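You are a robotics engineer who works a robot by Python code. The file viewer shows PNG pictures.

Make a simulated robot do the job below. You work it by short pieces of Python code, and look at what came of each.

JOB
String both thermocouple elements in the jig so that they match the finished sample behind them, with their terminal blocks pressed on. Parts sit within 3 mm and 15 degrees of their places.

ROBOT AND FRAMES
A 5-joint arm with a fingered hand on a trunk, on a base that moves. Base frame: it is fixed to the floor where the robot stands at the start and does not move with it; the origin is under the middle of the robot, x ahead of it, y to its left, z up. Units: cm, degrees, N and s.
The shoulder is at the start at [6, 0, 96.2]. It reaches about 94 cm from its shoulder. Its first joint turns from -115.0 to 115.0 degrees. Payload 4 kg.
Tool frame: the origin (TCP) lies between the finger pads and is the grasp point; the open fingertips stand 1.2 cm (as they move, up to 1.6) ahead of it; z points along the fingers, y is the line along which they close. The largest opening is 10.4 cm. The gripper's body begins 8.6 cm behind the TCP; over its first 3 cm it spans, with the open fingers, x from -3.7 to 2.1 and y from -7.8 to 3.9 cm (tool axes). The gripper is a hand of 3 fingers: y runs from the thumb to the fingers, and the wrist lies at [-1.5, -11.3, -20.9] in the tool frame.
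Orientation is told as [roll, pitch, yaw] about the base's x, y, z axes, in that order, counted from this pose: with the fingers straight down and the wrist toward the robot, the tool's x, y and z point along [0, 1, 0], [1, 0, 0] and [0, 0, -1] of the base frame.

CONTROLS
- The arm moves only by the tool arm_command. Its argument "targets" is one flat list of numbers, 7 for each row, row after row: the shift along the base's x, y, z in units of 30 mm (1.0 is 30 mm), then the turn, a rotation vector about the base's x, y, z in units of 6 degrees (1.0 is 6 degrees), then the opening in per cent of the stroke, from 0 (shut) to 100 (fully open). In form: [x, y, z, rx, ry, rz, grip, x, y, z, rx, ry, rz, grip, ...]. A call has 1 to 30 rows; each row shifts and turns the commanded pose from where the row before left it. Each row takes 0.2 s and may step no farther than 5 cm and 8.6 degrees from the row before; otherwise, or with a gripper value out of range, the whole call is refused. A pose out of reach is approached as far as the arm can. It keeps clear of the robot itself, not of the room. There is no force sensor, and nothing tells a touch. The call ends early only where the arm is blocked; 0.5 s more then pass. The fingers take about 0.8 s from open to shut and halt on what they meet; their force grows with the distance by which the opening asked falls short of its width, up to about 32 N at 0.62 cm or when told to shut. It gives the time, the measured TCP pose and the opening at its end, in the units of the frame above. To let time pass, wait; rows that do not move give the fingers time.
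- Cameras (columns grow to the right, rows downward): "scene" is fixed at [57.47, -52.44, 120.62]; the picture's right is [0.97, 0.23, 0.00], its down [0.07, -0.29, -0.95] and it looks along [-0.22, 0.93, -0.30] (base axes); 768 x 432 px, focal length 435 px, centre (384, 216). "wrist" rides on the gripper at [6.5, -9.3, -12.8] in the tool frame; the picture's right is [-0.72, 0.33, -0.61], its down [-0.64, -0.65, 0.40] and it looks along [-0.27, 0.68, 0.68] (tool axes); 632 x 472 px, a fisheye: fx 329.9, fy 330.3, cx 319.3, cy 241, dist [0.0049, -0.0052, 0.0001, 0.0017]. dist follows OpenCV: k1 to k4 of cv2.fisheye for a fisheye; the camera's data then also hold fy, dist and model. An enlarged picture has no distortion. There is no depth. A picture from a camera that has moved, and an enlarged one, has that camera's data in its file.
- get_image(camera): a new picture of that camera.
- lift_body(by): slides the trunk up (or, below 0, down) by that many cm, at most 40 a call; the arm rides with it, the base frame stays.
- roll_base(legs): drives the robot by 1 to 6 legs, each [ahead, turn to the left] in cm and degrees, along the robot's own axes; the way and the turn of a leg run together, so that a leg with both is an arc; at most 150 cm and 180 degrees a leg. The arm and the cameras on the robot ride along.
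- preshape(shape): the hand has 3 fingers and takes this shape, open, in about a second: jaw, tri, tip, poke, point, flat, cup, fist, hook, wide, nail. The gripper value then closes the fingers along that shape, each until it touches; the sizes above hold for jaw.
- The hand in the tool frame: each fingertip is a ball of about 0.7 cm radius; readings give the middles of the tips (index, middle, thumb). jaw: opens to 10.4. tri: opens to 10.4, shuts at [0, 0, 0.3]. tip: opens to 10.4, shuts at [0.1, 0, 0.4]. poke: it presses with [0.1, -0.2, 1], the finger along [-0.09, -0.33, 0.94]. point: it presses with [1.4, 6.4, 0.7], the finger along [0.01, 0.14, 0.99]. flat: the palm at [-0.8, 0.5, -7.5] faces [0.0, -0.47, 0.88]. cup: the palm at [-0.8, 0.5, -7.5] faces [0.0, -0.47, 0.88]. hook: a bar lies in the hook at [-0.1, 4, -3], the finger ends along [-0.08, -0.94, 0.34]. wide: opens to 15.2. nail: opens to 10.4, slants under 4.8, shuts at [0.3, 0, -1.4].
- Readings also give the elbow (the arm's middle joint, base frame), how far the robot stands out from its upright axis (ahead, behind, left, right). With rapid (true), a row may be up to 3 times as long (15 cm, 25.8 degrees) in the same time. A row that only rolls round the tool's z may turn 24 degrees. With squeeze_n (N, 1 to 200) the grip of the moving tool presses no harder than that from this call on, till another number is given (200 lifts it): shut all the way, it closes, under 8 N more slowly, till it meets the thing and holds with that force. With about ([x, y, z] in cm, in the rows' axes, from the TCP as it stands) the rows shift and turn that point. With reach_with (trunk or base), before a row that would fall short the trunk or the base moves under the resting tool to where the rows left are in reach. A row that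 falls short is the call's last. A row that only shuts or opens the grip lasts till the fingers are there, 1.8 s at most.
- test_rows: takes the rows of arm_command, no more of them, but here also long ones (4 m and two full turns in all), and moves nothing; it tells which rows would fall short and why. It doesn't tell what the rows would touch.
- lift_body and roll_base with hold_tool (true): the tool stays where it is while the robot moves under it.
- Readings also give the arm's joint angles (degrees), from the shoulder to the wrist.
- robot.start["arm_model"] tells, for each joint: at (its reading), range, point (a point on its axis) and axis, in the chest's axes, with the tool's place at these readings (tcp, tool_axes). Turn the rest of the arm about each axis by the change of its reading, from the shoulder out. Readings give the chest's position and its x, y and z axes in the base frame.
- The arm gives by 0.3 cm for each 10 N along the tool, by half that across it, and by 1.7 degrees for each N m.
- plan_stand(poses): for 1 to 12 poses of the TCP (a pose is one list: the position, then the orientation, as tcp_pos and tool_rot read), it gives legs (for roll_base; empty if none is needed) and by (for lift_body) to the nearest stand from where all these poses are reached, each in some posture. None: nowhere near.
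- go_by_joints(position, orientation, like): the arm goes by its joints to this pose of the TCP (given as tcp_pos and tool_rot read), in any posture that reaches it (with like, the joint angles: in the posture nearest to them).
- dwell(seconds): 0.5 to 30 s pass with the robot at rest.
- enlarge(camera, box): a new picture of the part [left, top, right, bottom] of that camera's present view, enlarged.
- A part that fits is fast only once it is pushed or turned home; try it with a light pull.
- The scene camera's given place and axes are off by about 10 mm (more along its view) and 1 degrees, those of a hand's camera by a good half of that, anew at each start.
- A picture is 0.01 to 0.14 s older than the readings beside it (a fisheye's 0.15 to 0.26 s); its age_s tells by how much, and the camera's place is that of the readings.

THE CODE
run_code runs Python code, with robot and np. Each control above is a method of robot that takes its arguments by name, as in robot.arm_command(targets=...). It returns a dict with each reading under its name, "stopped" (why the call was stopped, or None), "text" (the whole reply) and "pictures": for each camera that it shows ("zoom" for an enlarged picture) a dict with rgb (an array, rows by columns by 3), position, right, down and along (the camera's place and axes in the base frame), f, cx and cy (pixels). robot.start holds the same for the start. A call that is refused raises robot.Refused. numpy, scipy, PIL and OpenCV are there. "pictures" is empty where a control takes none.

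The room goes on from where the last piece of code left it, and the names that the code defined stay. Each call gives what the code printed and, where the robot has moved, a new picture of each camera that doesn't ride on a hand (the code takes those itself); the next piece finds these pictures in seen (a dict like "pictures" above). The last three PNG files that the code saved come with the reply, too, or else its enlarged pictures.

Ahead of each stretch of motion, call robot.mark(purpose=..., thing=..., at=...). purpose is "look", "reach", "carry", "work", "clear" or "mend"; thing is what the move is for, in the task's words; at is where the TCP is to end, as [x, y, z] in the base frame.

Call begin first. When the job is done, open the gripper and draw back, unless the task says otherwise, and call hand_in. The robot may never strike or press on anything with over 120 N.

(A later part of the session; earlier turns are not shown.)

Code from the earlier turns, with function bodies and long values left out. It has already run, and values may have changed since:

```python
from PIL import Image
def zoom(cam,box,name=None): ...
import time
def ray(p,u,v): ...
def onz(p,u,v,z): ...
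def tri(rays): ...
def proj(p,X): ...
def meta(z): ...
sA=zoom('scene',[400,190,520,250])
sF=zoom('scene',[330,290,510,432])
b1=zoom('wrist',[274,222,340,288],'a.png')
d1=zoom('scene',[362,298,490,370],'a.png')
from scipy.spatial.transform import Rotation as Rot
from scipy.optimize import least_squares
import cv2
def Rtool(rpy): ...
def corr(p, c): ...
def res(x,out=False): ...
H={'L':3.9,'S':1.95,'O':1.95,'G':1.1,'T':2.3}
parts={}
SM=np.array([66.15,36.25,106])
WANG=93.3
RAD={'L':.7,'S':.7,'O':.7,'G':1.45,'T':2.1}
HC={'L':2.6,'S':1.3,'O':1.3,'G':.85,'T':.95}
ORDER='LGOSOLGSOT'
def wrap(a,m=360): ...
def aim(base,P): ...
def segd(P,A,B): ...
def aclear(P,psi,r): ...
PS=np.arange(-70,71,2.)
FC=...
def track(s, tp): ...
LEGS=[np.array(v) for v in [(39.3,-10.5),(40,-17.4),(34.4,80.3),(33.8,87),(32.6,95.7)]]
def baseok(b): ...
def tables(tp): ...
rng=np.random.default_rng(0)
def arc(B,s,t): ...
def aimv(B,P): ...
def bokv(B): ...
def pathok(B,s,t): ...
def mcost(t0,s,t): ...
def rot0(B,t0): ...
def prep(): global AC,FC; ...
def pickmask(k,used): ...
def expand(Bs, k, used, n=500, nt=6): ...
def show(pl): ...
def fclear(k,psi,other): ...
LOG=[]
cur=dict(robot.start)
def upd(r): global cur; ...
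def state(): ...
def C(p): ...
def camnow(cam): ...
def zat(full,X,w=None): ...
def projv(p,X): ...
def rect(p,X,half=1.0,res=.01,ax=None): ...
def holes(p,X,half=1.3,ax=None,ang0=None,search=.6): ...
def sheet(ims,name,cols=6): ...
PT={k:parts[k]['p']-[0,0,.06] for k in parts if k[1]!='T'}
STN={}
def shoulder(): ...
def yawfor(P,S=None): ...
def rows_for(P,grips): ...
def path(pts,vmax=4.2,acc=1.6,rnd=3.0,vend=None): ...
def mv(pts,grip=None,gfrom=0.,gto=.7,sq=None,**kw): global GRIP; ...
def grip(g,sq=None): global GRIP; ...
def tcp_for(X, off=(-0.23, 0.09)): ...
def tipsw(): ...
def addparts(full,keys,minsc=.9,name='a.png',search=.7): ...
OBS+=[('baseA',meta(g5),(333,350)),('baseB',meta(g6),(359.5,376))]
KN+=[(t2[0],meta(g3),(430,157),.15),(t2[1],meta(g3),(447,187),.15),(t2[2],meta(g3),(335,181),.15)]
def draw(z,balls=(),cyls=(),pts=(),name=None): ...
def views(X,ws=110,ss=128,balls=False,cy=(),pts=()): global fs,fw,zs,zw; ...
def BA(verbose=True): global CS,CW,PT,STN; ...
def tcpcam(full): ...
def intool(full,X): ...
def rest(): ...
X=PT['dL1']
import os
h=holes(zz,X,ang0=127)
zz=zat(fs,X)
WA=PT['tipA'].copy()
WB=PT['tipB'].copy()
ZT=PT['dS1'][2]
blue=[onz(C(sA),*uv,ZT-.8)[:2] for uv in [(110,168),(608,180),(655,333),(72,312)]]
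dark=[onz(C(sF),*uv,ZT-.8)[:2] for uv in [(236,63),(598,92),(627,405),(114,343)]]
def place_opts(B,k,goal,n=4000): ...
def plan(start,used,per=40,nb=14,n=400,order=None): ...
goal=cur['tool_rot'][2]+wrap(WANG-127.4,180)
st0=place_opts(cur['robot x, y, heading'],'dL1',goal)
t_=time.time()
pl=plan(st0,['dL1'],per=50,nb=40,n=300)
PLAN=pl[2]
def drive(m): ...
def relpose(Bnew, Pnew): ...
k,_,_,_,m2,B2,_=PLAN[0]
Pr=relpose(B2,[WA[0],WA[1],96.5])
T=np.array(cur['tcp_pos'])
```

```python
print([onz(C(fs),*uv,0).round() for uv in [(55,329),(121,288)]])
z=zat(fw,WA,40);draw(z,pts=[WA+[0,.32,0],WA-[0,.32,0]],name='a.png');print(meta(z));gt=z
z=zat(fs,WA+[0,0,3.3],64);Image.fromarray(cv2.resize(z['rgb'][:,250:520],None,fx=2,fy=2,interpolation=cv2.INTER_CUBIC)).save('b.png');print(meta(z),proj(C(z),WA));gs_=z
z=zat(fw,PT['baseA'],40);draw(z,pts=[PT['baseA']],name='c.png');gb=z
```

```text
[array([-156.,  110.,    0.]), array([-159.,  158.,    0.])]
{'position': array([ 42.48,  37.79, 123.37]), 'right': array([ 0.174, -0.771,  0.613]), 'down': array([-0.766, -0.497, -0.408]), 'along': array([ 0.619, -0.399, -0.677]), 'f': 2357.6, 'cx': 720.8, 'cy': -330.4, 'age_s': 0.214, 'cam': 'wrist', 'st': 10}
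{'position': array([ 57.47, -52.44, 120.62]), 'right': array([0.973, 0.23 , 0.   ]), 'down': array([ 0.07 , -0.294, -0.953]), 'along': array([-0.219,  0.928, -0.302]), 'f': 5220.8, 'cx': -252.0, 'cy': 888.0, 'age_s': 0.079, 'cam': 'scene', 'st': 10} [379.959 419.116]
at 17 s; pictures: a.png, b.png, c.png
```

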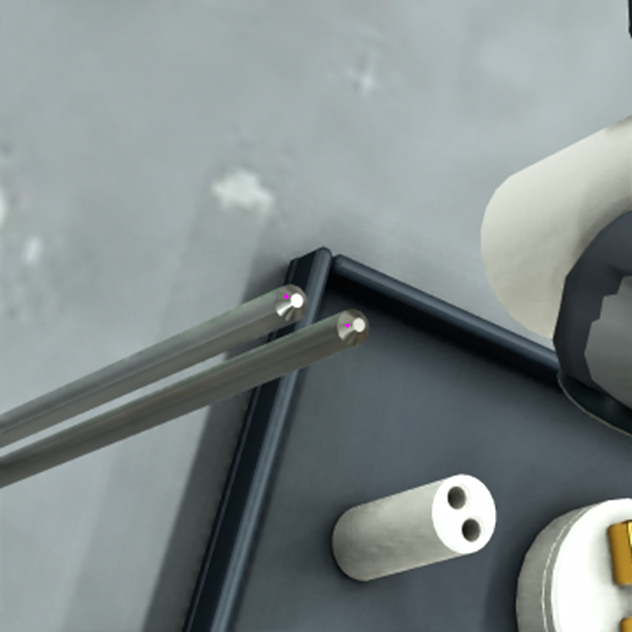

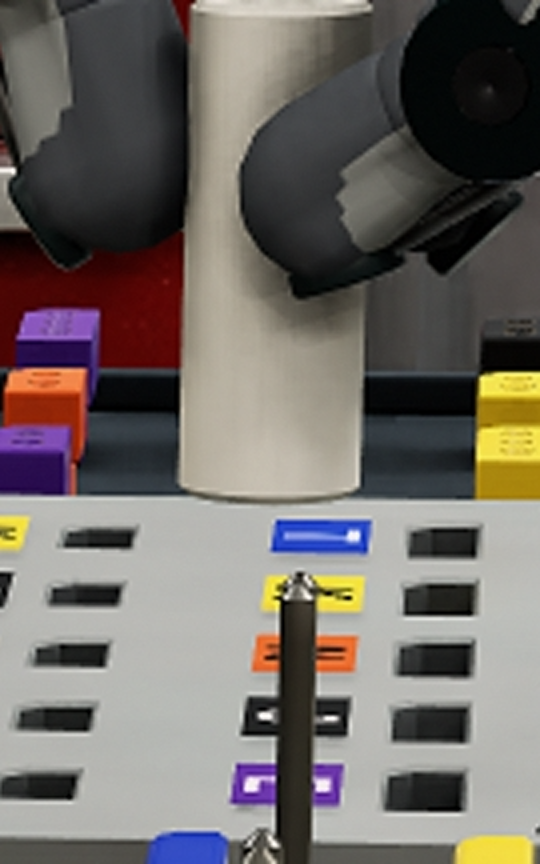

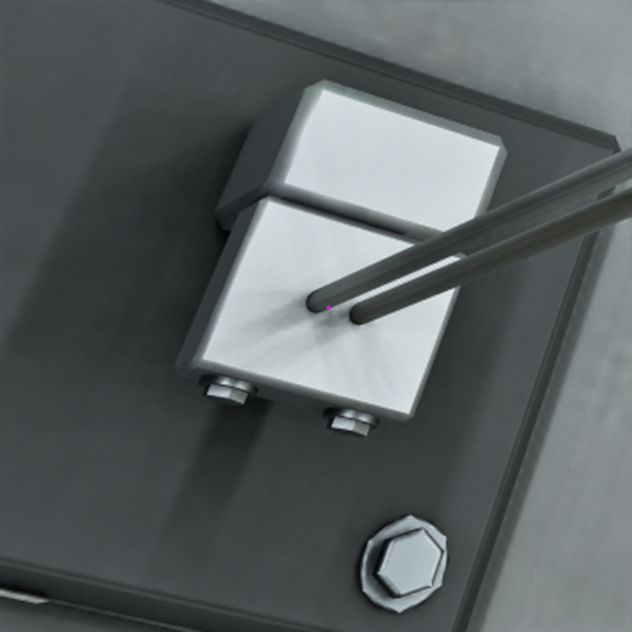

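```python
OBS=[o if o[0] not in('tipA','tipB') else (o[0],o[1],o[2],.07) for o in OBS]
OBS+=[('tipA',meta(gt),(328.5,313)),('tipA',meta(gs_),(380,414.5),.03),('baseA',meta(gb),(336.5,308),.04)]
addparts(fw,['dL2','dO3'],name=None)
BA()
from scipy.ndimage import map_coordinates
def frame(tilt):
    R_=Rot.from_rotvec(np.radians([tilt[0],tilt[1],0])).as_matrix();return R_[:,0],R_[:,1],R_[:,2]
def outline(q,Bc,tilt,R_,Hh,ch=.07):
    # silhouette points (3D) of a chamfered upright cylinder whose bottom centre is Bc
    e1,e2,n=frame(tilt);v=q['position']-(Bc+n*Hh/2);vh=v-n*(v@n);dist=np.linalg.norm(vh);vh/=dist;sd=np.cross(n,vh);a0=np.arccos(R_/dist)
    cir=lambda a,r,h:Bc+n*h+r*(np.cos(a)*vh+np.sin(a)*sd)
    el=np.arctan2(v@n,dist);P=[];Q=[]
    for sg in(1,-1):
        for h in np.linspace(.15,Hh-.15,max(6,int(Hh*6))): P.append(cir(sg*a0,R_,h));Q.append(cir(sg*a0,R_,h+.01))
    for a in np.radians(np.linspace(-75,75,17)):
        low=np.tan(el)*np.cos(a)<1
        r,h=(R_-ch,0) if low else (R_,ch);P.append(cir(a,r,h));Q.append(cir(a+.01,r,h))
        r,h=(R_-ch,Hh) if low else (R_,Hh-ch);P.append(cir(a+np.pi,r,h));Q.append(cir(a+np.pi+.01,r,h))
    uv=projv(q,np.array(P));t=projv(q,np.array(Q))-uv;t/=np.linalg.norm(t,axis=1)[:,None];nn=np.c_[t[:,1],-t[:,0]]
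    nn*=np.sign(((uv-projv(q,Bc+n*Hh/2))*nn).sum(1))[:,None]
    return uv,nn
def iscol(c,t):
    c=np.asarray(c,float);r,g,b=c[...,0],c[...,1],c[...,2]
    if t=='O': return (r>1.25*b+8)&(r>g*1.12)&(r>45)
    if t=='G': return (g>r*1.13)&(g>b*1.04)&(g>28)
    return (c.min(-1)>85)&(r>=b*1.0)&(r<b*1.35)
def snap(z,uv,nn,t,rng_px):
    I=z.setdefault('_bl',cv2.GaussianBlur(z['rgb'].astype(np.float32),(0,0),1.0));s=np.arange(-rng_px-5,rng_px+5.01,.5)
    pp=uv[:,None,:]+nn[:,None,:]*s[None,:,None]-.5
    c=np.stack([map_coordinates(I[...,j],[pp[...,1],pp[...,0]],order=1,mode='nearest') for j in range(3)],-1)
    g=np.linalg.norm(c[:,12:-8]-c[:,8:-12],axis=-1);ins=iscol(c[:,3:-17],t)
    g=g*ins*np.exp(-.5*(s[10:-10]/rng_px)**2);j=g.argmax(1);ok=(g.max(1)>9)&(j>0)&(j<g.shape[1]-1)
    return uv+nn*s[10:-10][j][:,None],ok,g.max(1)
HH={'L':3.8,'S':1.9,'O':1.9,'G':1.0,'T':1.4};RR={'L':.7,'S':.7,'O':.7,'G':1.4,'T':2.1}
def fitpart(zs_,t,B0,tilt0=(0,0),sig=(.3,.3,.15),free=False,rngs=(.22,.12,.07,.05),hole=None,name='a.png',tsig=2.5):
    x=np.r_[B0,tilt0,RR[t],HH[t]].astype(float);x0=x.copy();qs=[C(z) for z in zs_]
    for rg in rngs:
        E=[]
        for z,q in zip(zs_,qs):
            uv,nn=outline(q,x[:3],x[3:5],x[5],x[6]);sc=q['f']/np.linalg.norm(x[:3]-q['position'])
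            e,ok,g=snap(z,uv,nn,t,max(2.5,rg*sc))
            if z['cam']=='wrist': ok&=~(THUMB(z,e))
            E.append((e,ok,sc))
        def f(x):
            r=[]
            for (e,ok,sc),q in zip(E,qs):
                uv,nn=outline(q,x[:3],x[3:5],x[5],x[6]);r.append((((e-uv)*nn).sum(1)/sc/.03)[ok])
            if hole is not None:
                q=qs[0];r.append((projv(q,x[:3]+frame(x[3:5])[2]*(x[6]-.09))-hole)/E[0][2]/.01)
            r.append((x-x0)/np.r_[sig,tsig,tsig,(.1,.2) if free else (.001,.001)]);return np.concatenate(r)
        s=least_squares(f,x,loss='cauchy',f_scale=1.,x_scale=[.1,.1,.1,1,1,.1,.1]);x=s.x
    ims=[]
    for z,q,(e,ok,sc) in zip(zs_,qs,E):
        im=z['rgb'].copy();uv,nn=outline(q,x[:3],x[3:5],x[5],x[6])
        for u_,o_ in zip(uv,ok): cv2.circle(im,tuple(np.round(u_-.5).astype(int)),1,(255,0,0) if o_ else (0,120,255),-1)
        ims.append(im)
    return x,ims,[int(e[1].sum()) for e in E]
def THUMB(z,e): return np.zeros(len(e),bool)
def side(ims,name='a.png'):
    S=np.zeros((max(i.shape[0] for i in ims),sum(i.shape[1] for i in ims),3),np.uint8);x=0
    for i in ims: S[:i.shape[0],x:x+i.shape[1]]=i;x+=i.shape[1]
    Image.fromarray(S).save(name)
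Rt=Rtool(cur['tool_rot']);Tc=tcpcam(fw);top=Tc+Rt@[-.08,-.1,-.88]
zw=zat(fw,top-[0,0,3.2],108);zs=zat(fs,top-[0,0,3.2],112)
h=holes(zw,top,ang0=93);print(h['ang'],h['sc'],h['c'])
x,ims,n=fitpart([zw,zs],'L',h['c']-[0,0,3.71],free=True,hole=h['uv']);print(x,n,'tool',intool(fw,x[:3]));side(ims)
print('wire',PT['tipA'],'base',PT['baseA'],onz(C(gt),297.5,300.5,PT['tipA'][2]),onz(C(gt),359.5,325.5,PT['tipA'][2]))
```

```text
dL2 [ 0.1  -0.17  0.  ] ang 46.6 (46.8) sc 0.99 r 0.20
dO3 [ 0.12 -0.23  0.  ] ang 109.7 (109.6) sc 0.97 r 0.21
CS [ 0.441  1.015  1.257  0.26  -1.893  0.725] [0.114 0.129 0.113 0.177 0.17  0.165]
CW [-0.238 -0.22  -0.443 -0.251 -0.142 -0.221] [0.118 0.108 0.1   0.079 0.076 0.088]
rms 0.32882898300508046 bad []
{'tipA': (array([ 50.19,  29.77, 104.91]), array([0.06, 0.09, 0.07])), 'tipB': (array([ 49.43,  40.9 , 104.89]), array([0.09, 0.12, 0.07])), 'baseA': (array([50.19, 29.84, 84.59]), array([0.07, 0.09, 0.08])), 'baseB': (array([49.52, 40.92, 84.6 ]), array([0.08, 0.11, 0.09])), 'dL1': (array([49.19, 16.47, 84.19]), array([0.06, 0.08, 0.08])), 'dO3': (array([55.81,  3.89, 82.29]), array([0.08, 0.08, 0.09])), 'dG2': (array([55.25, -2.8 , 81.39]), array([0.08, 0.09, 0.09])), 'bL1': (array([42.18, 74.68, 84.19]), array([0.16, 0.17, 0.08]))}
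{1: array([-0.02, -0.04,  0.03,  0.02,  0.01,  0.  ]), 2: array([-0.03,  0.02, -0.01, -0.06, -0.02,  0.21]), 4: array([-0.  , -0.01, -0.01,  0.03, -0.03,  0.  ]), 6: array([ 0.  ,  0.  ,  0.  , -0.  ,  0.02, -0.  ]), 10: array([ 0.07,  0.03, -0.02,  0.  ,  0.03, -0.01])}
92.42462798931894 0.9529213 [ 50.245  29.401 111.509]
Traceback (most recent call last):
  File "code31", line 67, in <module>
    x,ims,n=fitpart([zw,zs],'L',h['c']-[0,0,3.71],free=True,hole=h['uv']);print(x,n,'tool',intool(fw,x[:3]));side(ims)
            ~~~~~~~^^^^^^^^^^^^^^^^^^^^^^^^^^^^^^^^^^^^^^^^^^^^^^^^^^^^^^
  File "code31", line 52, in fitpart
    s=least_squares(f,x,loss='cauchy',f_scale=1.,x_scale=[.1,.1,.1,1,1,.1,.1]);x=s.x
  File "code31", line 48, in f
    uv,nn=outline(q,x[:3],x[3:5],x[5],x[6]);r.append((((e-uv)*nn).sum(1)/sc/.03)[ok])
                                                        ~^~~
ValueError: operands could not be broadcast together with shapes (78,2) (88,2)
at 17 s; pictures: 112_zoom.png, 113_zoom.png, 114_zoom.png
```

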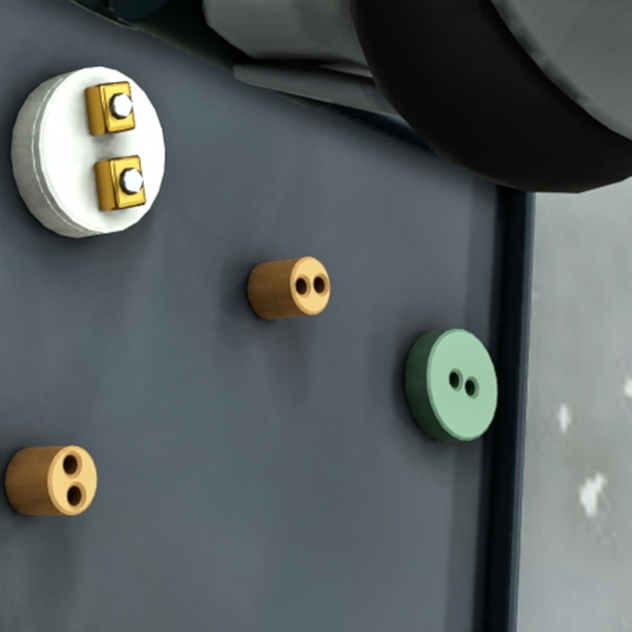

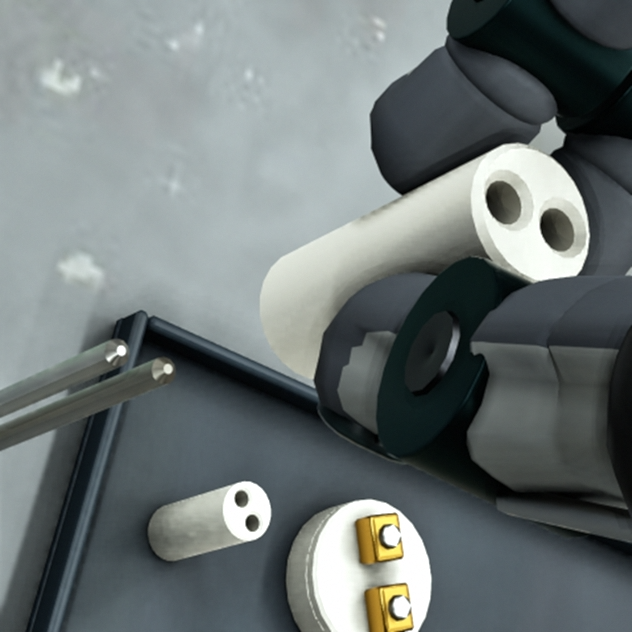

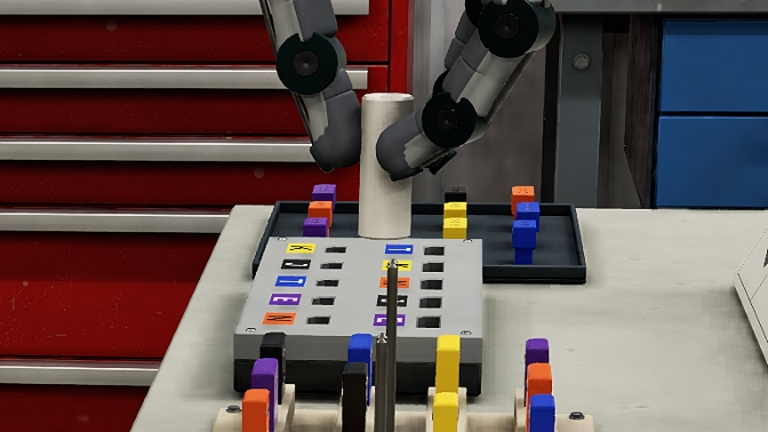

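```python
def outline(q,Bc,tilt,R_,Hh,ch=.07):
    e1,e2,n=frame(tilt);v=q['position']-(Bc+n*Hh/2);vh=v-n*(v@n);dist=np.linalg.norm(vh);vh/=dist;sd=np.cross(n,vh);a0=np.arccos(R_/dist)
    el=np.arctan2(v@n,dist);hs=np.linspace(.15,Hh-.15,14);aa=np.radians(np.linspace(-75,75,17));low=np.tan(el)*np.cos(aa)<1
    A=np.r_[np.full(14,a0),np.full(14,-a0),aa,aa+np.pi];r=np.r_[np.full(28,R_),R_-ch*low,R_-ch*low];h=np.r_[hs,hs,ch*~low,Hh-ch*~low]
    cir=lambda a,h:Bc+n*h[:,None]+r[:,None]*(np.cos(a)[:,None]*vh+np.sin(a)[:,None]*sd)
    m=np.arange(62)<28;uv=projv(q,cir(A,h));t=projv(q,cir(A+.01*~m,h+.01*m))-uv;t/=np.linalg.norm(t,axis=1)[:,None];nn=np.c_[t[:,1],-t[:,0]]
    nn*=np.sign(((uv-projv(q,Bc+n*Hh/2))*nn).sum(1))[:,None]
    return uv,nn
x,ims,n=fitpart([zw,zs],'L',h['c']-[0,0,3.71],free=True,hole=h['uv']);print(x,n,'tool',intool(fw,x[:3]));side(ims)
print('wire',PT['tipA'],'base',PT['baseA'],onz(C(gt),297.5,300.5,PT['tipA'][2]),onz(C(gt),359.5,325.5,PT['tipA'][2]))
def wiretips(z,W,rad=.3):
    # the two bright flats on the wire tips
    im,g=rect(z,W,.9,.01);I=im.astype(np.float32).min(2);D=cv2.GaussianBlur(I,(0,0),3.5)-cv2.GaussianBlur(I,(0,0),8)
    d=.32*np.array([np.cos(np.radians(WANG)),np.sin(np.radians(WANG))]);o=np.arange(-rad,rad+.001,.01);ox,oy=np.meshgrid(o,o)
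    s=[map_coordinates(D,[(.9-oy-sg*d[1])/.01,(.9+ox+sg*d[0])/.01],order=1) for sg in(1,-1)]
    sc=np.sqrt(np.maximum(s[0],0)*np.maximum(s[1],0));j=np.unravel_index(sc.argmax(),sc.shape);c=W+[ox[j],oy[j],0]
    for sg in(1,-1): cv2.circle(im,(int(round((.9+ox[j]+sg*d[0])/.01)),int(round((.9-oy[j]-sg*d[1])/.01))),2,(255,0,0),-1)
    return c,sc[j],im
c,sc,im=wiretips(zw,PT['tipA']);print(c,sc);Image.fromarray(cv2.resize(im,None,fx=2,fy=2)).save('b.png')
```

```text
[ 50.228  29.295 107.772  -0.227   1.296   0.712   3.72 ] [45, 55] tool [-0.304 -0.069  2.856]
wire [ 50.188  29.765 104.914] base [50.191 29.845 84.585] [ 50.187  30.024 104.914] [ 50.221  29.382 104.914]
[ 50.208  29.705 104.914] 82.55269
at 17 s; pictures: a.png, b.png
```

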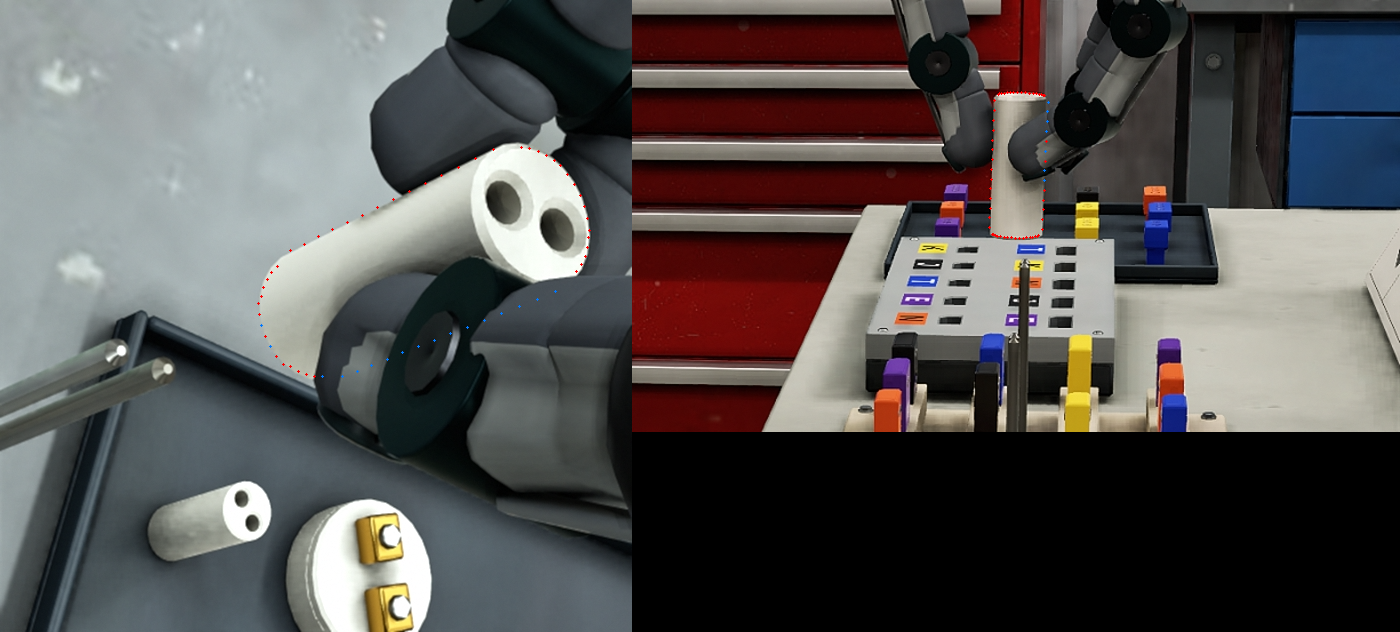

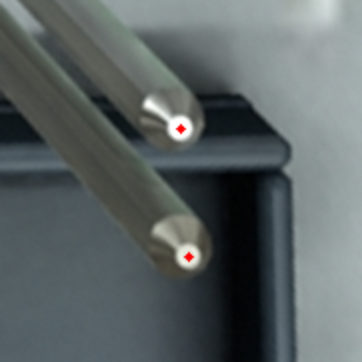

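```python
HH.update(L=3.75);RR.update(L=.71,S=.71,O=.71)
AT=np.array([0,.602,.7986])
def pitchnow():
    Rt=Rtool(cur['tool_rot']);u=Rt[:,1].copy();u[2]=0;u/=np.linalg.norm(u);return np.degrees(np.arcsin(-Rt[:,2]@u))
def rotplan(pitch):
    Rt=Rtool(cur['tool_rot']);q7=cur['joint angles'][6];dp=0 if pitch is None else pitch-pitchnow()
    if abs(q7)<.25 or pitch is None: q7=0
    if abs(dp)<.25: dp=0
    return np.radians(dp)*Rt[:,0]-np.radians(q7)*(Rt@AT)
PITCH=0.
def rows_for(P,grips):
    rows=[];p0_=np.array(cur['tcp_pos'],float);pp=p0_;S=shoulder();y0=yawfor(p0_,S);w=rotplan(PITCH);Rp=Rot.identity()
    d=np.cumsum([np.linalg.norm(a-b) for a,b in zip(P,[p0_]+list(P))]);fr=np.minimum(1,d/max(d[-1]*.8,1e-6))
    for p,g,f_ in zip(P,grips,fr):
        Rn=Rot.from_euler('z',yawfor(p,S)-y0,degrees=True)*Rot.from_rotvec(w*f_);rv=np.degrees((Rn*Rp.inv()).as_rotvec())
        rows+=list((p-pp)/3)+list(rv/6)+[g];pp=p;Rp=Rn
    return [float(x) for x in rows]
def target_for(bottom,tilt,goal,level=True):
    # TCP target (in reading terms) that carries the held part's bottom centre to goal, levelled as far as the wrist pitch allows
    global PITCH
    Rt=Rtool(cur['tool_rot']);T=np.array(cur['tcp_pos']);tx=np.r_[tilt,0]@Rt[:,0]
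    PITCH=(pitchnow()-(tx if abs(tx)>.8 else 0)) if level else None
    b=bottom-T;P=T+goal-bottom
    for _ in range(3):
        R_=Rot.from_euler('z',yawfor(P)-yawfor(T),degrees=True)*Rot.from_rotvec(rotplan(PITCH));P=goal-R_.apply(b)
    return P
def measure(t,W,btool,tilt0=(0,0),usehole=True,ang0=None,rad=.3):
    global fw,fs,zw,zs
    fw=camnow('wrist');fs=camnow('scene');Rt=Rtool(cur['tool_rot']);B0=tcpcam(fw)+Rt@btool
    mid=(B0+[0,0,HH[t]]+W)/2;zw=zat(fw,mid,108);zs=zat(fs,mid,112);hole=None;ang=None
    if usehole:
        h=holes(zw,B0+frame(tilt0)[2]*(HH[t]-.09),ang0=ang0 or WANG,search=.4);ang=h['ang'];print('holes ang %.1f sc %.2f'%(h['ang'],h['sc']),end=' ')
        if h['sc']>.85: hole=h['uv']
    x,ims,n=fitpart([zw,zs],t,B0,tilt0,hole=hole);c,sc,im=wiretips(zw,W,rad)
    for i_,z_ in zip(ims,(zw,zs)):
        for sg in(1,-1): cv2.circle(i_,tuple(np.round(projv(C(z_),c+sg*.32*np.array([np.cos(np.radians(WANG)),np.sin(np.radians(WANG)),0]))-.5).astype(int)),2,(255,0,255),-1)
    ims[1]=ims[1][:,160:608];side(ims)
    print('bottom',x[:3].round(2),'tilt',x[3:5].round(1),n,'tool',intool(fw,x[:3]).round(2),'| wire',c.round(2),'sc %.0f'%sc,'| wire-bottom',(c-x[:3]).round(2))
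    return dict(B=x[:3],tilt=x[3:5],c=c,sc=sc,ang=ang,bt=intool(fw,x[:3]))
bt=intool(fw,x[:3]);print(pitchnow())
P=target_for(x[:3],x[3:5],c+[0,0,.5]);print(P,PITCH)
mv([P],acc=1.0);rest()
m=measure('L',PT['tipA'],bt)
```

```text
-0.1999987815266092
[ 50.252  30.061 108.091] -1.4249637251363467
err [-0.    0.02  0.06] t 18.3 tcp [50.25, 30.08, 108.15] rot [0.2, -1.2, -11.0] gap 0.69 base [-4.96, 45.07, -88.1] chest [-4.89, 44.99, 110.08] q [-77.4, 12.3, 0.0, 106.2, 0.0, 23.2, 0.2]
holes ang 91.9 sc 0.95 bottom [ 50.17  29.68 105.39] tilt [-0.2  0.5] [44, 55] tool [-0.29 -0.02  2.9 ] | wire [ 49.91  29.62 104.91] sc 19 | wire-bottom [-0.26 -0.06 -0.47]
at 19 s; pictures: scene, a.png
```

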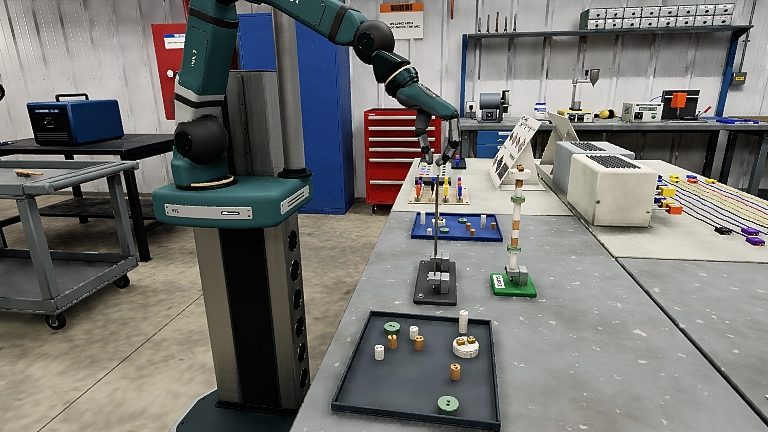

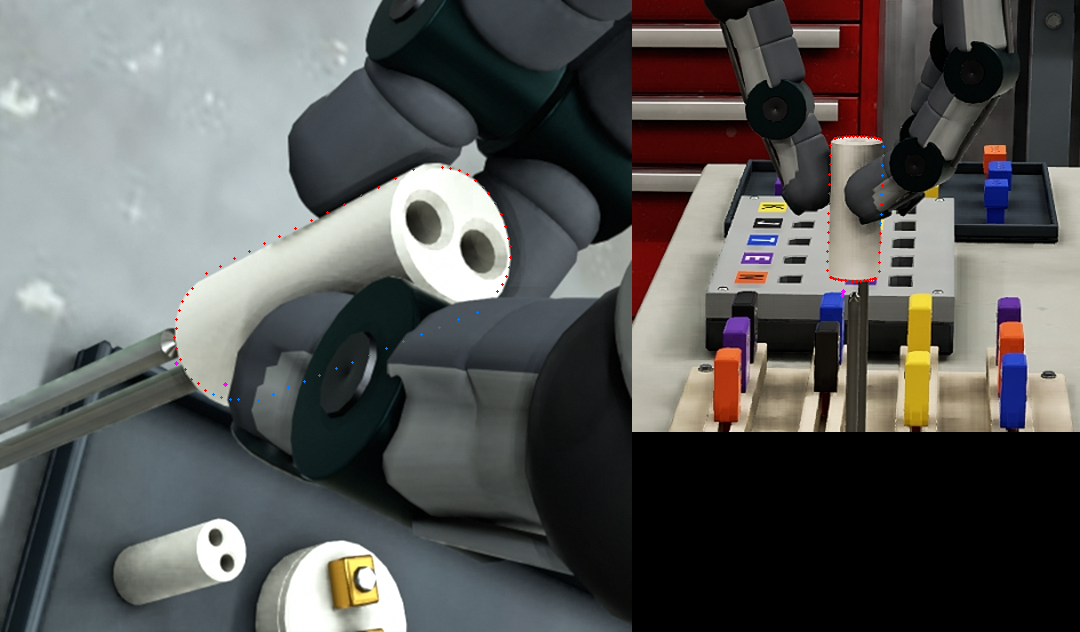

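```python
P=target_for(m['B'],m['tilt'],np.array([50.2,29.71,102.9]),level=False)
mv([P],vmax=.6,acc=.4);rest()
m=measure('L',PT['tipA'],m['bt']);print(cur['fingertips'])
```

```text
err [-0.05  0.09  0.09] t 20.4 tcp [50.23, 30.2, 105.77] rot [0.3, -1.4, -11.0] gap 0.66 base [-4.96, 45.08, -88.2] chest [-4.89, 44.98, 110.08] q [-77.5, 13.9, 0.0, 108.2, 0.0, 19.6, 0.3]
holes ang 93.6 sc 0.94 bottom [ 50.17  29.63 102.74] tilt [-1.2  1.2] [45, 33] tool [-0.37  0.05  2.97] | wire [ 49.98  30.07 104.91] sc 7 | wire-bottom [-0.19  0.44  2.18]
[[0.6, 0.98, 0.35], [-1.09, 0.61, 0.31], [0.02, -1.34, 0.3]]
at 21 s; pictures: scene, a.png
```

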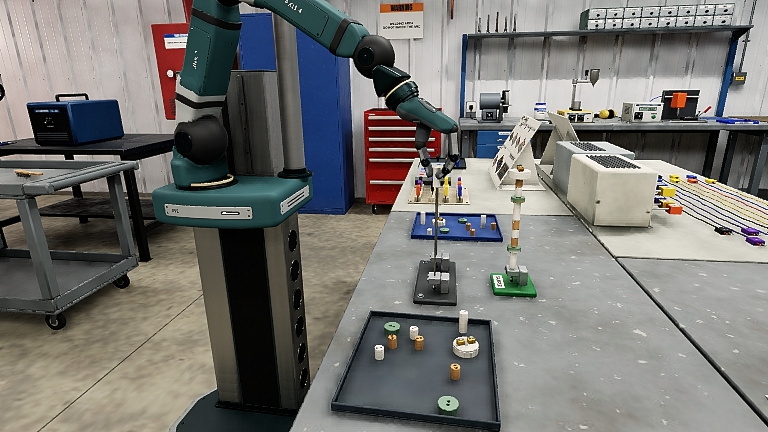

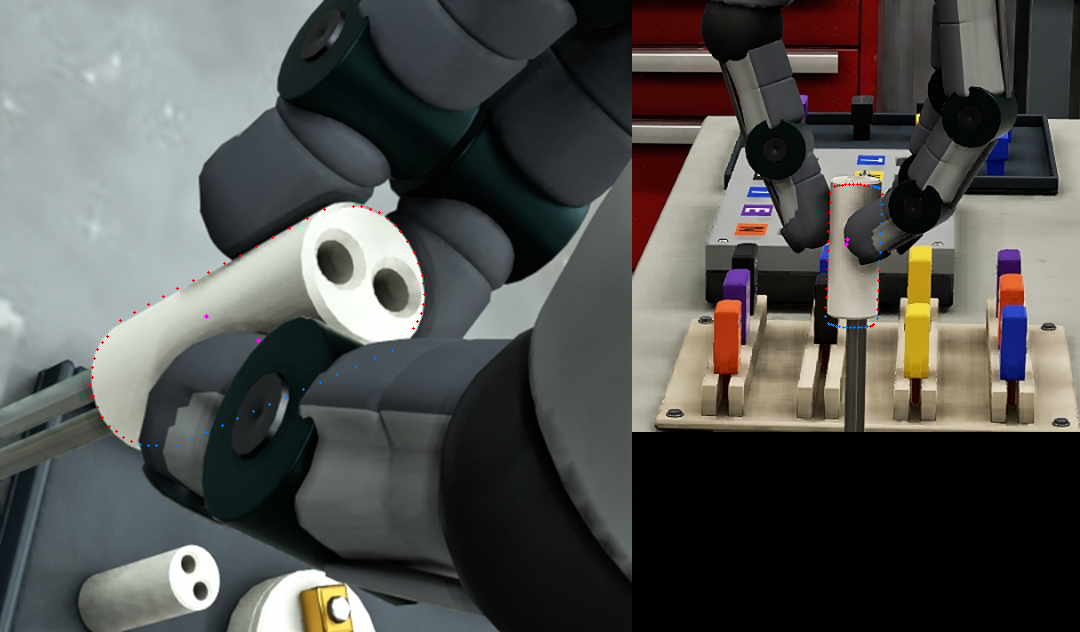

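```python
robot.mark(purpose='clear',thing='long white bead',at=[50.2,30.2,109])
grip(22);rest()
def jig(name='a.png'):
    z=zoom('scene',[380,160,560,305]);Image.fromarray(z['rgb'][:,100:668]).save(name)
jig()
```

```text
t 21.8 tcp [50.25, 30.21, 105.75] rot [0.2, -1.2, -11.1] gap 2.17 base [-4.96, 45.08, -88.1] chest [-4.89, 44.99, 110.08] q [-77.5, 14.0, 0.0, 108.2, 0.0, 19.6, 0.3]
[[0.55, 1.96, 0.39], [-1.19, 1.85, 0.38], [0.05, -2.01, 0.32]]
at 22 s; pictures: scene, a.png
```

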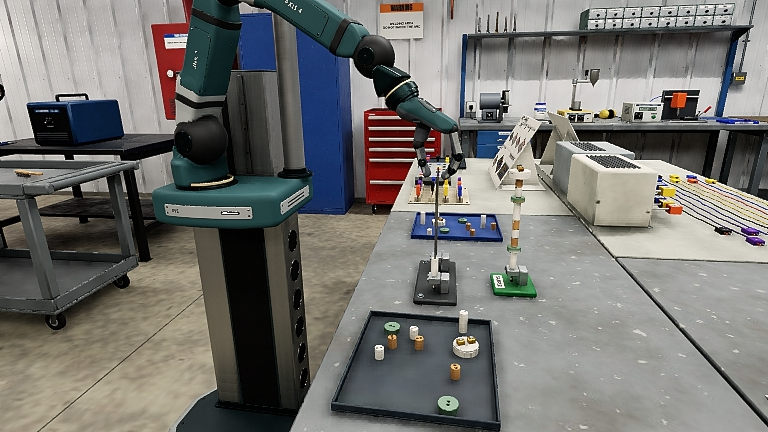

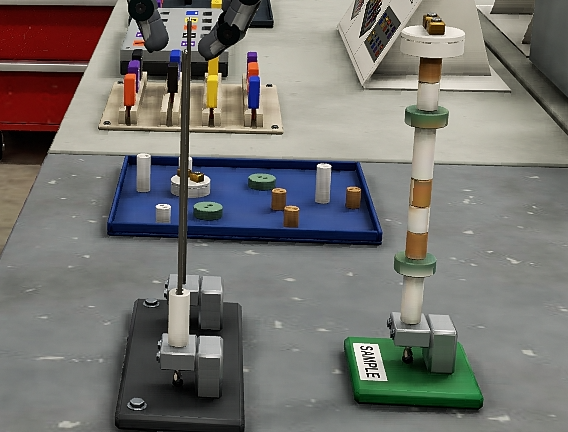

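```python
ZF=80.5;H.update(L=3.8,S=1.9,O=1.9,G=1.0);RAD.update(G=1.42);HC.update(L=2.5,S=1.25,O=1.25,G=.8,T=.9);HCK={'bO3':1.65}
def fclear(k,psi,other):
    P=parts[k]['p'][:2];u=np.array([np.cos(np.radians(psi)),np.sin(np.radians(psi))]);v=np.array([-u[1],u[0]])
    r0=RAD[k[1]]+.7;hc=HCK.get(k,HC[k[1]]);m=9;mg=.5
    for xx,sg in((.7,1),(-.95,1),(.1,-1)):
        g=np.sqrt(r0**2-xx**2)+mg
        for dz,out,r in(((0,0,.72),(0,.9,.7),(1.0,1.3,.85),(3.3,2.6,.9)) if sg>0 else ((0,0,.72),(0,.3,.7),(1.7,.7,1.0),(3.5,1.5,1.0))):
            c=P+v*xx+u*sg*(g+out);z=hc+dz
            if other=='rim':
                tr=blue if k[0]=='b' else dark
                dh=min(segd(c,tr[i],tr[(i+1)%4]) for i in range(4))-.2;top=1.0
            else:
                dh=np.linalg.norm(c-parts[other]['p'][:2])-RAD[other[1]];top=H[other[1]] if other[1]!='T' else 1.5
            m=min(m,np.hypot(max(dh,0),max(z-top,0))-r+(.35 if k=='bO3' and other=='rim' else 0))
    return m
WA=PT['tipA'].copy();WB=PT['tipB'].copy();FMIN=.2;prep()
for k in parts:
    print(k,''.join('#' if x<FMIN else '.' for x in FC[k]['rim']),{o:round(FC[k][o].min(),1) for o in FC[k] if FC[k][o].min()<FMIN})
USED=['dL1']
def base(): return np.array(cur['robot x, y, heading'],float)
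t_=time.time();pl=plan([(0.,base(),[])],USED,per=50,nb=40,n=300);print(time.time()-t_);show(pl)
```

```text
bL1 ....................................................................... {}
bS2 #######...............................................################# {'bT': np.float64(0.1), 'rim': np.float64(-0.4)}
bT ....................................................................... {'bL1': np.float64(-0.9)}
bG2 ....................................................................... {}
bS1 #########################...........................................### {'rim': np.float64(-0.4)}
bG1 ....................................................................... {}
bO1 ....................................................................... {'bL2': np.float64(-0.2)}
bO2 ....................................................................... {}
bL2 ....................................................................... {'bO3': np.float64(-0.1)}
bO3 ....................................................................... {'bL2': np.float64(-1.0)}
dL1 ....................................................................... {'dS1': np.float64(0.0)}
dL2 ....................................................................... {}
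dG1 .....................................................................## {'dL1': np.float64(-0.6), 'dS1': np.float64(-0.8), 'dO1': np.float64(-0.6), 'rim': np.float64(0.2)}
dS1 ....................................................................... {'dL1': np.float64(-0.8), 'dG1': np.float64(-0.0), 'dO2': np.float64(-0.7)}
dS2 ....................................................................... {'dO1': np.float64(-0.5)}
dO1 ....................................................................... {'dG1': np.float64(0.2), 'dS1': np.float64(-0.1), 'dS2': np.float64(0.0), 'dO2': np.float64(-0.2)}
dO2 ....................................................................... {'dS1': np.float64(-0.5)}
dT ...........####################################################........ {'dL2': np.float64(-0.1), 'rim': np.float64(-0.7)}
dO3 ....................................................................... {}
dG2 ###############################......................################## {'rim': np.float64(-0.7)}
dead end 18
47.415257692337036
cost 1000000000
at 22 s; pictures: none, as the robot has not moved
```

```python
def prep2():
    prep();FC['dT']['rim']=FC['dT']['rim']*0+1
prep2()
best=None;t_=time.time()
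for it in range(2):
    pl=plan([(0.,base(),[])],USED,per=50,nb=36,n=300)
    print(round(pl[0]),[s[0] for s in pl[2]])
    if best is None or pl[0]<best[0]: best=pl
pl=plan([(0.,base(),[])],USED,per=200,nb=1,n=400,order=[s[0] for s in best[2]]);print(time.time()-t_)
if pl[0]<best[0]: best=pl
show(best)
```

```text
2625 ['bL2', 'bG2', 'bO1', 'bS2', 'bO2', 'bL1', 'dG2', 'dO3', 'bG1', 'dS1', 'dO1', 'dL2', 'bS1', 'bO3', 'dG1', 'dS2', 'dO2', 'bT', 'dT']
2518 ['bL2', 'bG2', 'bO1', 'bS2', 'bO2', 'bL1', 'dG2', 'dO3', 'bG1', 'dS1', 'dO1', 'dL2', 'dG1', 'bS1', 'bO3', 'dS2', 'dO2', 'bT', 'dT']
85.87447547912598
cost 2474
bL2 [ 0.  1. 18.] [ -5.  44. -70.] psi 28 r 72 | [ 0. 11. 11.] [ -0.  35. -59.] psi 12 r 48
bG2 [0. 0. 0.] [ -0.  35. -59.] psi 43 r 70 | [  0. -26. -19.] [-10.  59. -78.] psi -13 r 59
bO1 [0. 0. 0.] [-10.  59. -78.] psi 15 r 67 | [  0. -11.  -0.] [-12.  69. -78.] psi -22 r 64
bS2 [  0. -51. -14.] [-17. 120. -91.] psi -29 r 71 | [ 0. 86. 18.] [ -6.  35. -73.] psi 11 r 55
bO2 [ 0. -5. -3.] [ -7.  39. -77.] psi 26 r 70 | [  0. -53. -34.] [  -4.   92. -110.] psi -41 r 71
bL1 [0. 0. 0.] [  -4.   92. -110.] psi -15 r 49 | [ 0. 92. 52.] [  5.   4. -58.] psi 44 r 59
dG2 [0. 0. 0.] [  5.   4. -58.] psi -4 r 47 | [  0. -30. -29.] [ -4.  32. -87.] psi 2 r 54
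dO3 [0. 0. 0.] [ -4.  32. -87.] psi -22 r 63 | [  0. -46.   0.] [ -6.  78. -87.] psi -38 r 70
bG1 [  0. -18.   0.] [ -7.  97. -87.] psi -23 r 61 | [ 0. 62. -7.] [ -8.  34. -94.] psi 11 r 59
dS1 [ 0. 19.  5.] [ -8.  15. -89.] psi 2 r 57 | [ 0. 38. 34.] [  4. -21. -55.] psi 51 r 70
dO1 [0. 0. 0.] [  4. -21. -55.] psi 41 r 52 | [  0. -34. -11.] [-13.   9. -66.] psi 22 r 66
dL2 [  0.  -6. -19.] [-15.  15. -85.] psi 5 r 71 | [ 0. 42. 45.] [  4. -22. -40.] psi 52 r 69
dG1 [  0.  -4. -22.] [  1. -18. -62.] psi 42 r 55 | [  0. -91. -37.] [-13.  70. -99.] psi -29 r 73
bS1 [0. 0. 0.] [-13.  70. -99.] psi -0 r 59 | [  0. -19. -15.] [  -7.   88. -114.] psi -36 r 73
bO3 [  0. -23.  18.] [ -1. 111. -96.] psi -27 r 72 | [-20. 107.  58.] [  4.   8. -58.] psi 40 r 57
dS2 [  0. -29. -10.] [-10.  34. -68.] psi -25 r 56 | [ 0. 36. -0.] [  4.   1. -68.] psi 37 r 56
dO2 [  0. -58. -29.] [ -4.  57. -97.] psi -38 r 68 | [ 0. 49. 35.] [  6.  10. -62.] psi 30 r 49
bT [  0. -25.   0.] [ -6.  32. -61.] psi 43 r 70 | [  0. -18. -30.] [-10.  48. -91.] psi -3 r 60
dT [0. 0. 0.] [-10.  48. -91.] psi -26 r 75 | [ 0. 58. 29.] [  3.  -8. -62.] psi 43 r 62
at 22 s; pictures: none, as the robot has not moved
```

```python
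PLAN=list(best[2]);HC.update(S=1.0,O=1.0)
SPH=np.array([[0,2,.3,1.3],[0,-2,.3,1.1],[-.2,3.8,-2.5,2],[0,-3,-3,1.5],[0,3,-6.5,3],[0,-4,-7,2.5],[-1,-2,-11,5],[-1.5,-7,-16,5],[-1.5,-11.3,-20.9,5.5],[6.5,-9.3,-12.8,3],[3,-9,-14,2],[-1.5,-20,-22,5.5],[-1.5,-29,-23,5.5]])
def clearance(P,held=0,skip=None):
    m=99;sp=SPH if not held else np.r_[SPH,[[0,0,held-.7,1.5]]]
    for p in P:
        c=p+sp[:,:3]@Rtool([0,0,yawfor(p)]).T
        for n,O,r_,top in(('d',WA,1.5,105),('b',WB,1.5,105),('s',SM,2.1,106.4)):
            if n+'T' in USED: r_,top=2.1,106.4
            if n==skip and np.hypot(*(p-O)[:2])<3.5: continue
            m=min(m,(np.hypot(np.maximum(np.hypot(c[:,0]-O[0],c[:,1]-O[1])-r_,0),np.maximum(c[:,2]-top,0))-sp[:,3]).min())
    return m
def dense(pts,**kw): return path(pts,vmax=4.2,**kw)
def route(first,last,held=0,skip=None,down=True,need=1.4):
    # first: straight-up waypoint; last: end point; picks the most direct clear route
    T=np.array(cur['tcp_pos']);ztop=max(first[2],last[2])
    if down: opts=[[first,np.r_[last[:2],z],last] for z in np.arange(last[2]+5,ztop+.1,3)]+[[first,np.r_[last[:2],ztop],last],[first+[0,0,2],np.r_[last[:2],ztop+2],last]]
    else: opts=[[np.r_[T[:2],z],last] for z in np.arange(first[2],ztop,3)]+[[np.r_[T[:2],ztop+.01],last],[np.r_[T[:2],ztop+2],last]]
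    for o in opts:
        P=dense(o,rnd=4);Q=[a+(b-a)*f for a,b in zip([T]+P,P) for f in(.33,.67,1)];c=clearance(Q,held,skip)
        if c>need: return o
    raise RuntimeError('no clear route %.1f'%c)
OFF={'L':(-.15,-.05),'S':(-.15,-.05),'O':(-.15,-.05),'G':(-.15,-.03),'T':(-.15,-.03)}
OPEN={'L':21,'S':21,'O':21,'G':36,'T':50}
NAME={'L':'long white bead','S':'short white bead','O':'orange bead','G':'green disc','T':'terminal block'}
def solve_move(Bt,t0=0,yaw=None,P=None):
    B=base()
    def f(v):
        E=arc(rot0(B,v[2] if t0 else 0),v[0],v[1]);r=[E[0]-Bt[0],E[1]-Bt[1],(E[2]-Bt[2])*.6,(v[2]-t0)*.05]
        if yaw is not None: r.append((aimv(E,P)[0]-yaw)*30)
        return np.array(r)
    d=Bt[:2]-B[:2];h=np.radians(B[2]+t0);v=least_squares(f,[np.linalg.norm(d)*np.sign(d@[np.cos(h),np.sin(h)]),Bt[2]-B[2]-t0,t0]).x
    m=np.array([v[2] if t0 else 0,v[0],v[1]]);return m,arc(rot0(B,m[0]),m[1],m[2])
def legs_clear(m):
    B=rot0(base(),m[0]);E=np.array([arc(B,m[1]*f,m[2]*f) for f in np.linspace(0,1,12)])
    return min(np.hypot(E[:,0]-l[0],E[:,1]-l[1]).min() for l in LEGS),(34.1-.058*E[:,1]-E[:,0]).min()
def topick(step,skip):
    global PITCH
    k,m1,B1=step[:3];t=k[1];X=parts[k]['p'];T=np.array(cur['tcp_pos']);PITCH=0.
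    zh=max(ZF+H[t]+4.3,86.3);first=np.r_[T[:2],109.8]
    E=base()
    if np.any(m1): m,E=solve_move(B1,m1[0]);lc=legs_clear(m);assert lc[0]>34.3 and lc[1]>26.5,lc
    psi,r_,q1=aimv(E,X);fc=min(np.interp(psi,PS,v) for o,v in FC[k].items() if o not in USED)
    print(k,'psi %.1f r %.1f q1 %.1f fc %.2f arm %.1f'%(psi,r_,q1,fc,aclear(X,psi,60)));assert r_<78 and abs(q1)<109.5 and fc>0.05 and aclear(X,psi,60)>1.5
    robot.mark(purpose='reach',thing=NAME[t],at=[float(X[0]),float(X[1]),ZF+HC[t]+.37])
    if np.any(m1):
        Pr=relpose(E,np.r_[X[:2],109.8]);mv(route(first,Pr,skip=skip,down=False),grip=OPEN[t],gfrom=.3,gto=1,rnd=4);drive(m)
        P=tcp_for(np.r_[X[:2],zh],OFF[t]);o=[P+[0,0,6],P];assert clearance(dense(o))>1.4
        mv(o,rnd=5)
    else:
        P=tcp_for(np.r_[X[:2],zh],OFF[t]);mv(route(first,P,skip=skip),grip=OPEN[t],gfrom=.2,gto=.6,rnd=4)
    rest();return locate(k)
def locate(k):
    global fw,LOC
    fw=camnow('wrist');z=zat(fw,PT[k]);h=holes(z,PT[k],half=1.5,search=.7,ang0=parts[k]['ang'])
    print(k,'seen',(h['c']-PT[k]).round(2),'ang %.1f (%.1f) sc %.2f'%(h['ang'],parts[k]['ang'],h['sc']),'tool',intool(fw,h['c']).round(2),'cam-tcp',(tcpcam(fw)-cur['tcp_pos']).round(2))
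    assert h['sc']>.85;OBS.append((k,meta(z),h['uv']));parts[k]['ang']=h['ang'];LOC=h['c']-tcpcam(fw)+np.array(cur['tcp_pos'])
    side([draw(z,pts=[h['c']]),fw['rgb']]);return h
h=topick(PLAN[0],'d')
```

```text
bL2 psi 28.2 r 72.0 q1 -98.3 fc 0.23 arm 15.3
err [-0.24  0.06  0.08] t 24.8 tcp [65.63, 53.17, 109.88] rot [-0.1, -0.2, 10.3] gap 2.17 base [-4.96, 45.08, -88.1] chest [-4.9, 44.99, 110.08] q [-98.3, 40.6, 0.0, 59.7, 0.0, 42.5, -0.3]
drive [[0.6, 18.0]] off [ 0.2 -0.  -0. ]
t 26.3 tcp [60.13, 74.01, 109.76] rot [-0.2, -0.2, 28.4] gap 2.17 base [-4.68, 44.48, -70.1] chest [-4.77, 44.55, 110.08] q [-98.3, 40.6, 0.0, 59.8, 0.0, 42.3, -0.3]
err [-0.32  0.09  0.15] t 28.3 tcp [59.67, 74.29, 88.75] rot [0.1, -0.2, 28.4] gap 2.17 base [-4.68, 44.48, -70.1] chest [-4.79, 44.56, 110.08] q [-98.6, 53.2, 0.0, 72.6, 0.0, 16.9, -0.1]
bL2 seen [ 0.29 -0.04  0.  ] ang 108.5 (109.2) sc 0.97 tool [-0.53  0.34  4.57] cam-tcp [-0.04 -0.    0.17]
at 29 s; pictures: scene, a.png
```

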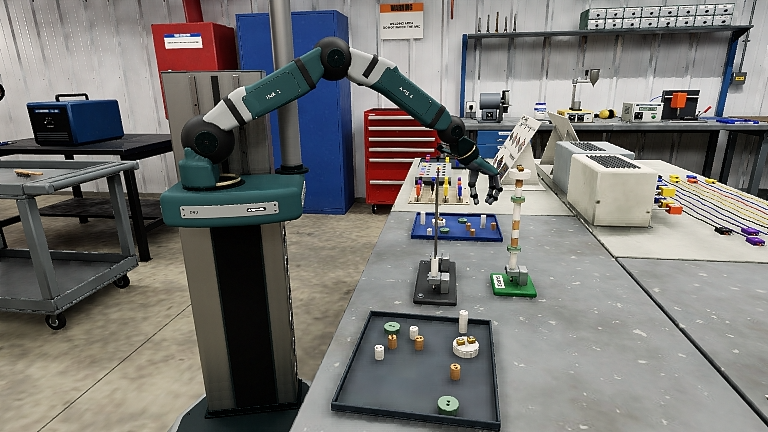

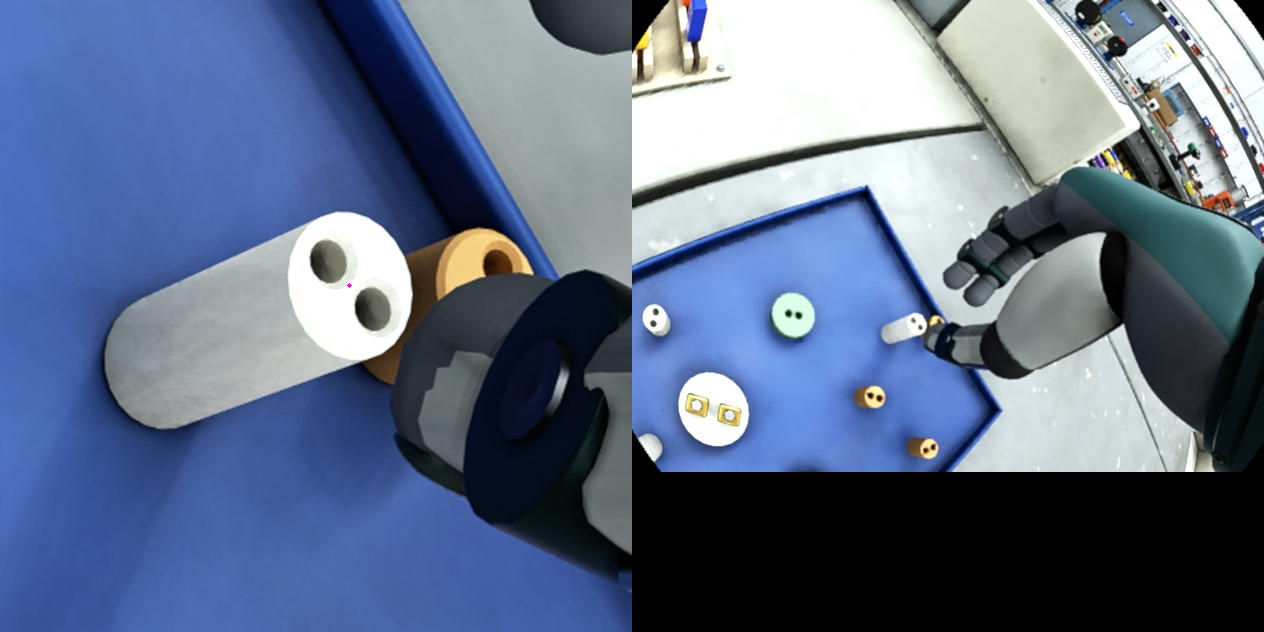

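```python
addparts(fw,['bG2','bO1','bO2','bS2'],name=None)
def Toffs(full):
    s_=len(LOG);return STN[s_][3:] if s_ in STN else np.zeros(3)
BA()
def seen_tool(k):
    # the part in tool axes, with this view's pose corrected by the fit
    return Rtool(cur['tool_rot']).T@(PT[k]-tcpcam(fw)-Toffs(fw))
print(seen_tool('bL2'))
def descend(k,dxy=(0,0),hc=None):
    t=k[1];hc=hc or HCK.get(k,HC[t]);T=np.array(cur['tcp_pos']);Tt=tcpcam(fw)+Toffs(fw)
    dz=(Tt[2]-T[2])*.6
    P=tcp_for(np.r_[PT[k][:2],ZF+hc+.37],np.array(OFF[t])+dxy)+np.r_[(T-Tt)[:2],-dz]
    mv([np.r_[P[:2],max(P[2]+1.2,ZF+H[t]+2.2)],P],vmax=1.6,acc=.9,rnd=1)
descend('bL2');rest()
X=PT['bL2'];views(X-[0,0,1.5],cy=[(X+[0,0,.06],.71)])
h=holes(zat(fw,X),X,ang0=parts['bL2']['ang']);print(intool(fw,h['c']),h['ang'],h['sc'])
```

```text
bG2 [ 0.23 -0.03  0.  ] ang 149.5 (148.7) sc 0.94 r 0.22
bO1 [ 0.24 -0.06  0.  ] ang 134.0 (129.8) sc 0.96 r 0.21
bO2 [ 0.24 -0.08  0.  ] ang 161.7 (160.4) sc 0.95 r 0.21
bS2 [0.19 0.   0.  ] ang 55.7 (53.5) sc 0.98 r 0.20
CS [ 0.444  1.105  1.263  0.143 -1.897  0.772] [0.112 0.108 0.102 0.152 0.165 0.146]
CW [-0.275 -0.114 -0.36  -0.28  -0.132 -0.216] [0.088 0.081 0.072 0.076 0.072 0.083]
rms 0.32754750199553045 bad []
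{'tipA': (array([ 50.19,  29.75, 104.92]), array([0.06, 0.09, 0.07])), 'tipB': (array([ 49.47,  40.83, 104.9 ]), array([0.09, 0.1 , 0.07])), 'baseA': (array([50.21, 29.81, 84.61]), array([0.06, 0.08, 0.08])), 'baseB': (array([49.56, 40.87, 84.64]), array([0.07, 0.08, 0.08])), 'dL1': (array([49.18, 16.45, 84.22]), array([0.06, 0.08, 0.08])), 'dO3': (array([55.78,  3.87, 82.32]), array([0.07, 0.08, 0.08])), 'dG2': (array([55.21, -2.82, 81.42]), array([0.07, 0.08, 0.08])), 'bL1': (array([42.33, 74.67, 84.22]), array([0.1 , 0.1 , 0.08]))}
{2: array([-0.03,  0.02, -0.  , -0.05, -0.03,  0.23]), 4: array([-0.01, -0.02, -0.01,  0.06, -0.04,  0.01]), 6: array([ 0.01, -0.  ,  0.01,  0.01,  0.03,  0.  ]), 10: array([ 0.07,  0.02, -0.02,  0.02,  0.02, -0.02]), 20: array([ 0.  ,  0.02,  0.  , -0.03,  0.01, -0.02])}
[-0.511  0.285  4.518]
err [-0.09 -0.22 -0.07] t 30.1 tcp [60.18, 73.94, 83.21] rot [-0.1, -0.3, 28.3] gap 2.17 base [-4.69, 44.48, -70.1] chest [-4.78, 44.57, 110.08] q [-98.3, 59.7, 0.0, 70.3, 0.0, 12.8, -0.3]
[-0.142 -0.054 -0.938] 108.2186741992102 0.9458006
at 31 s; pictures: scene, a.png
```

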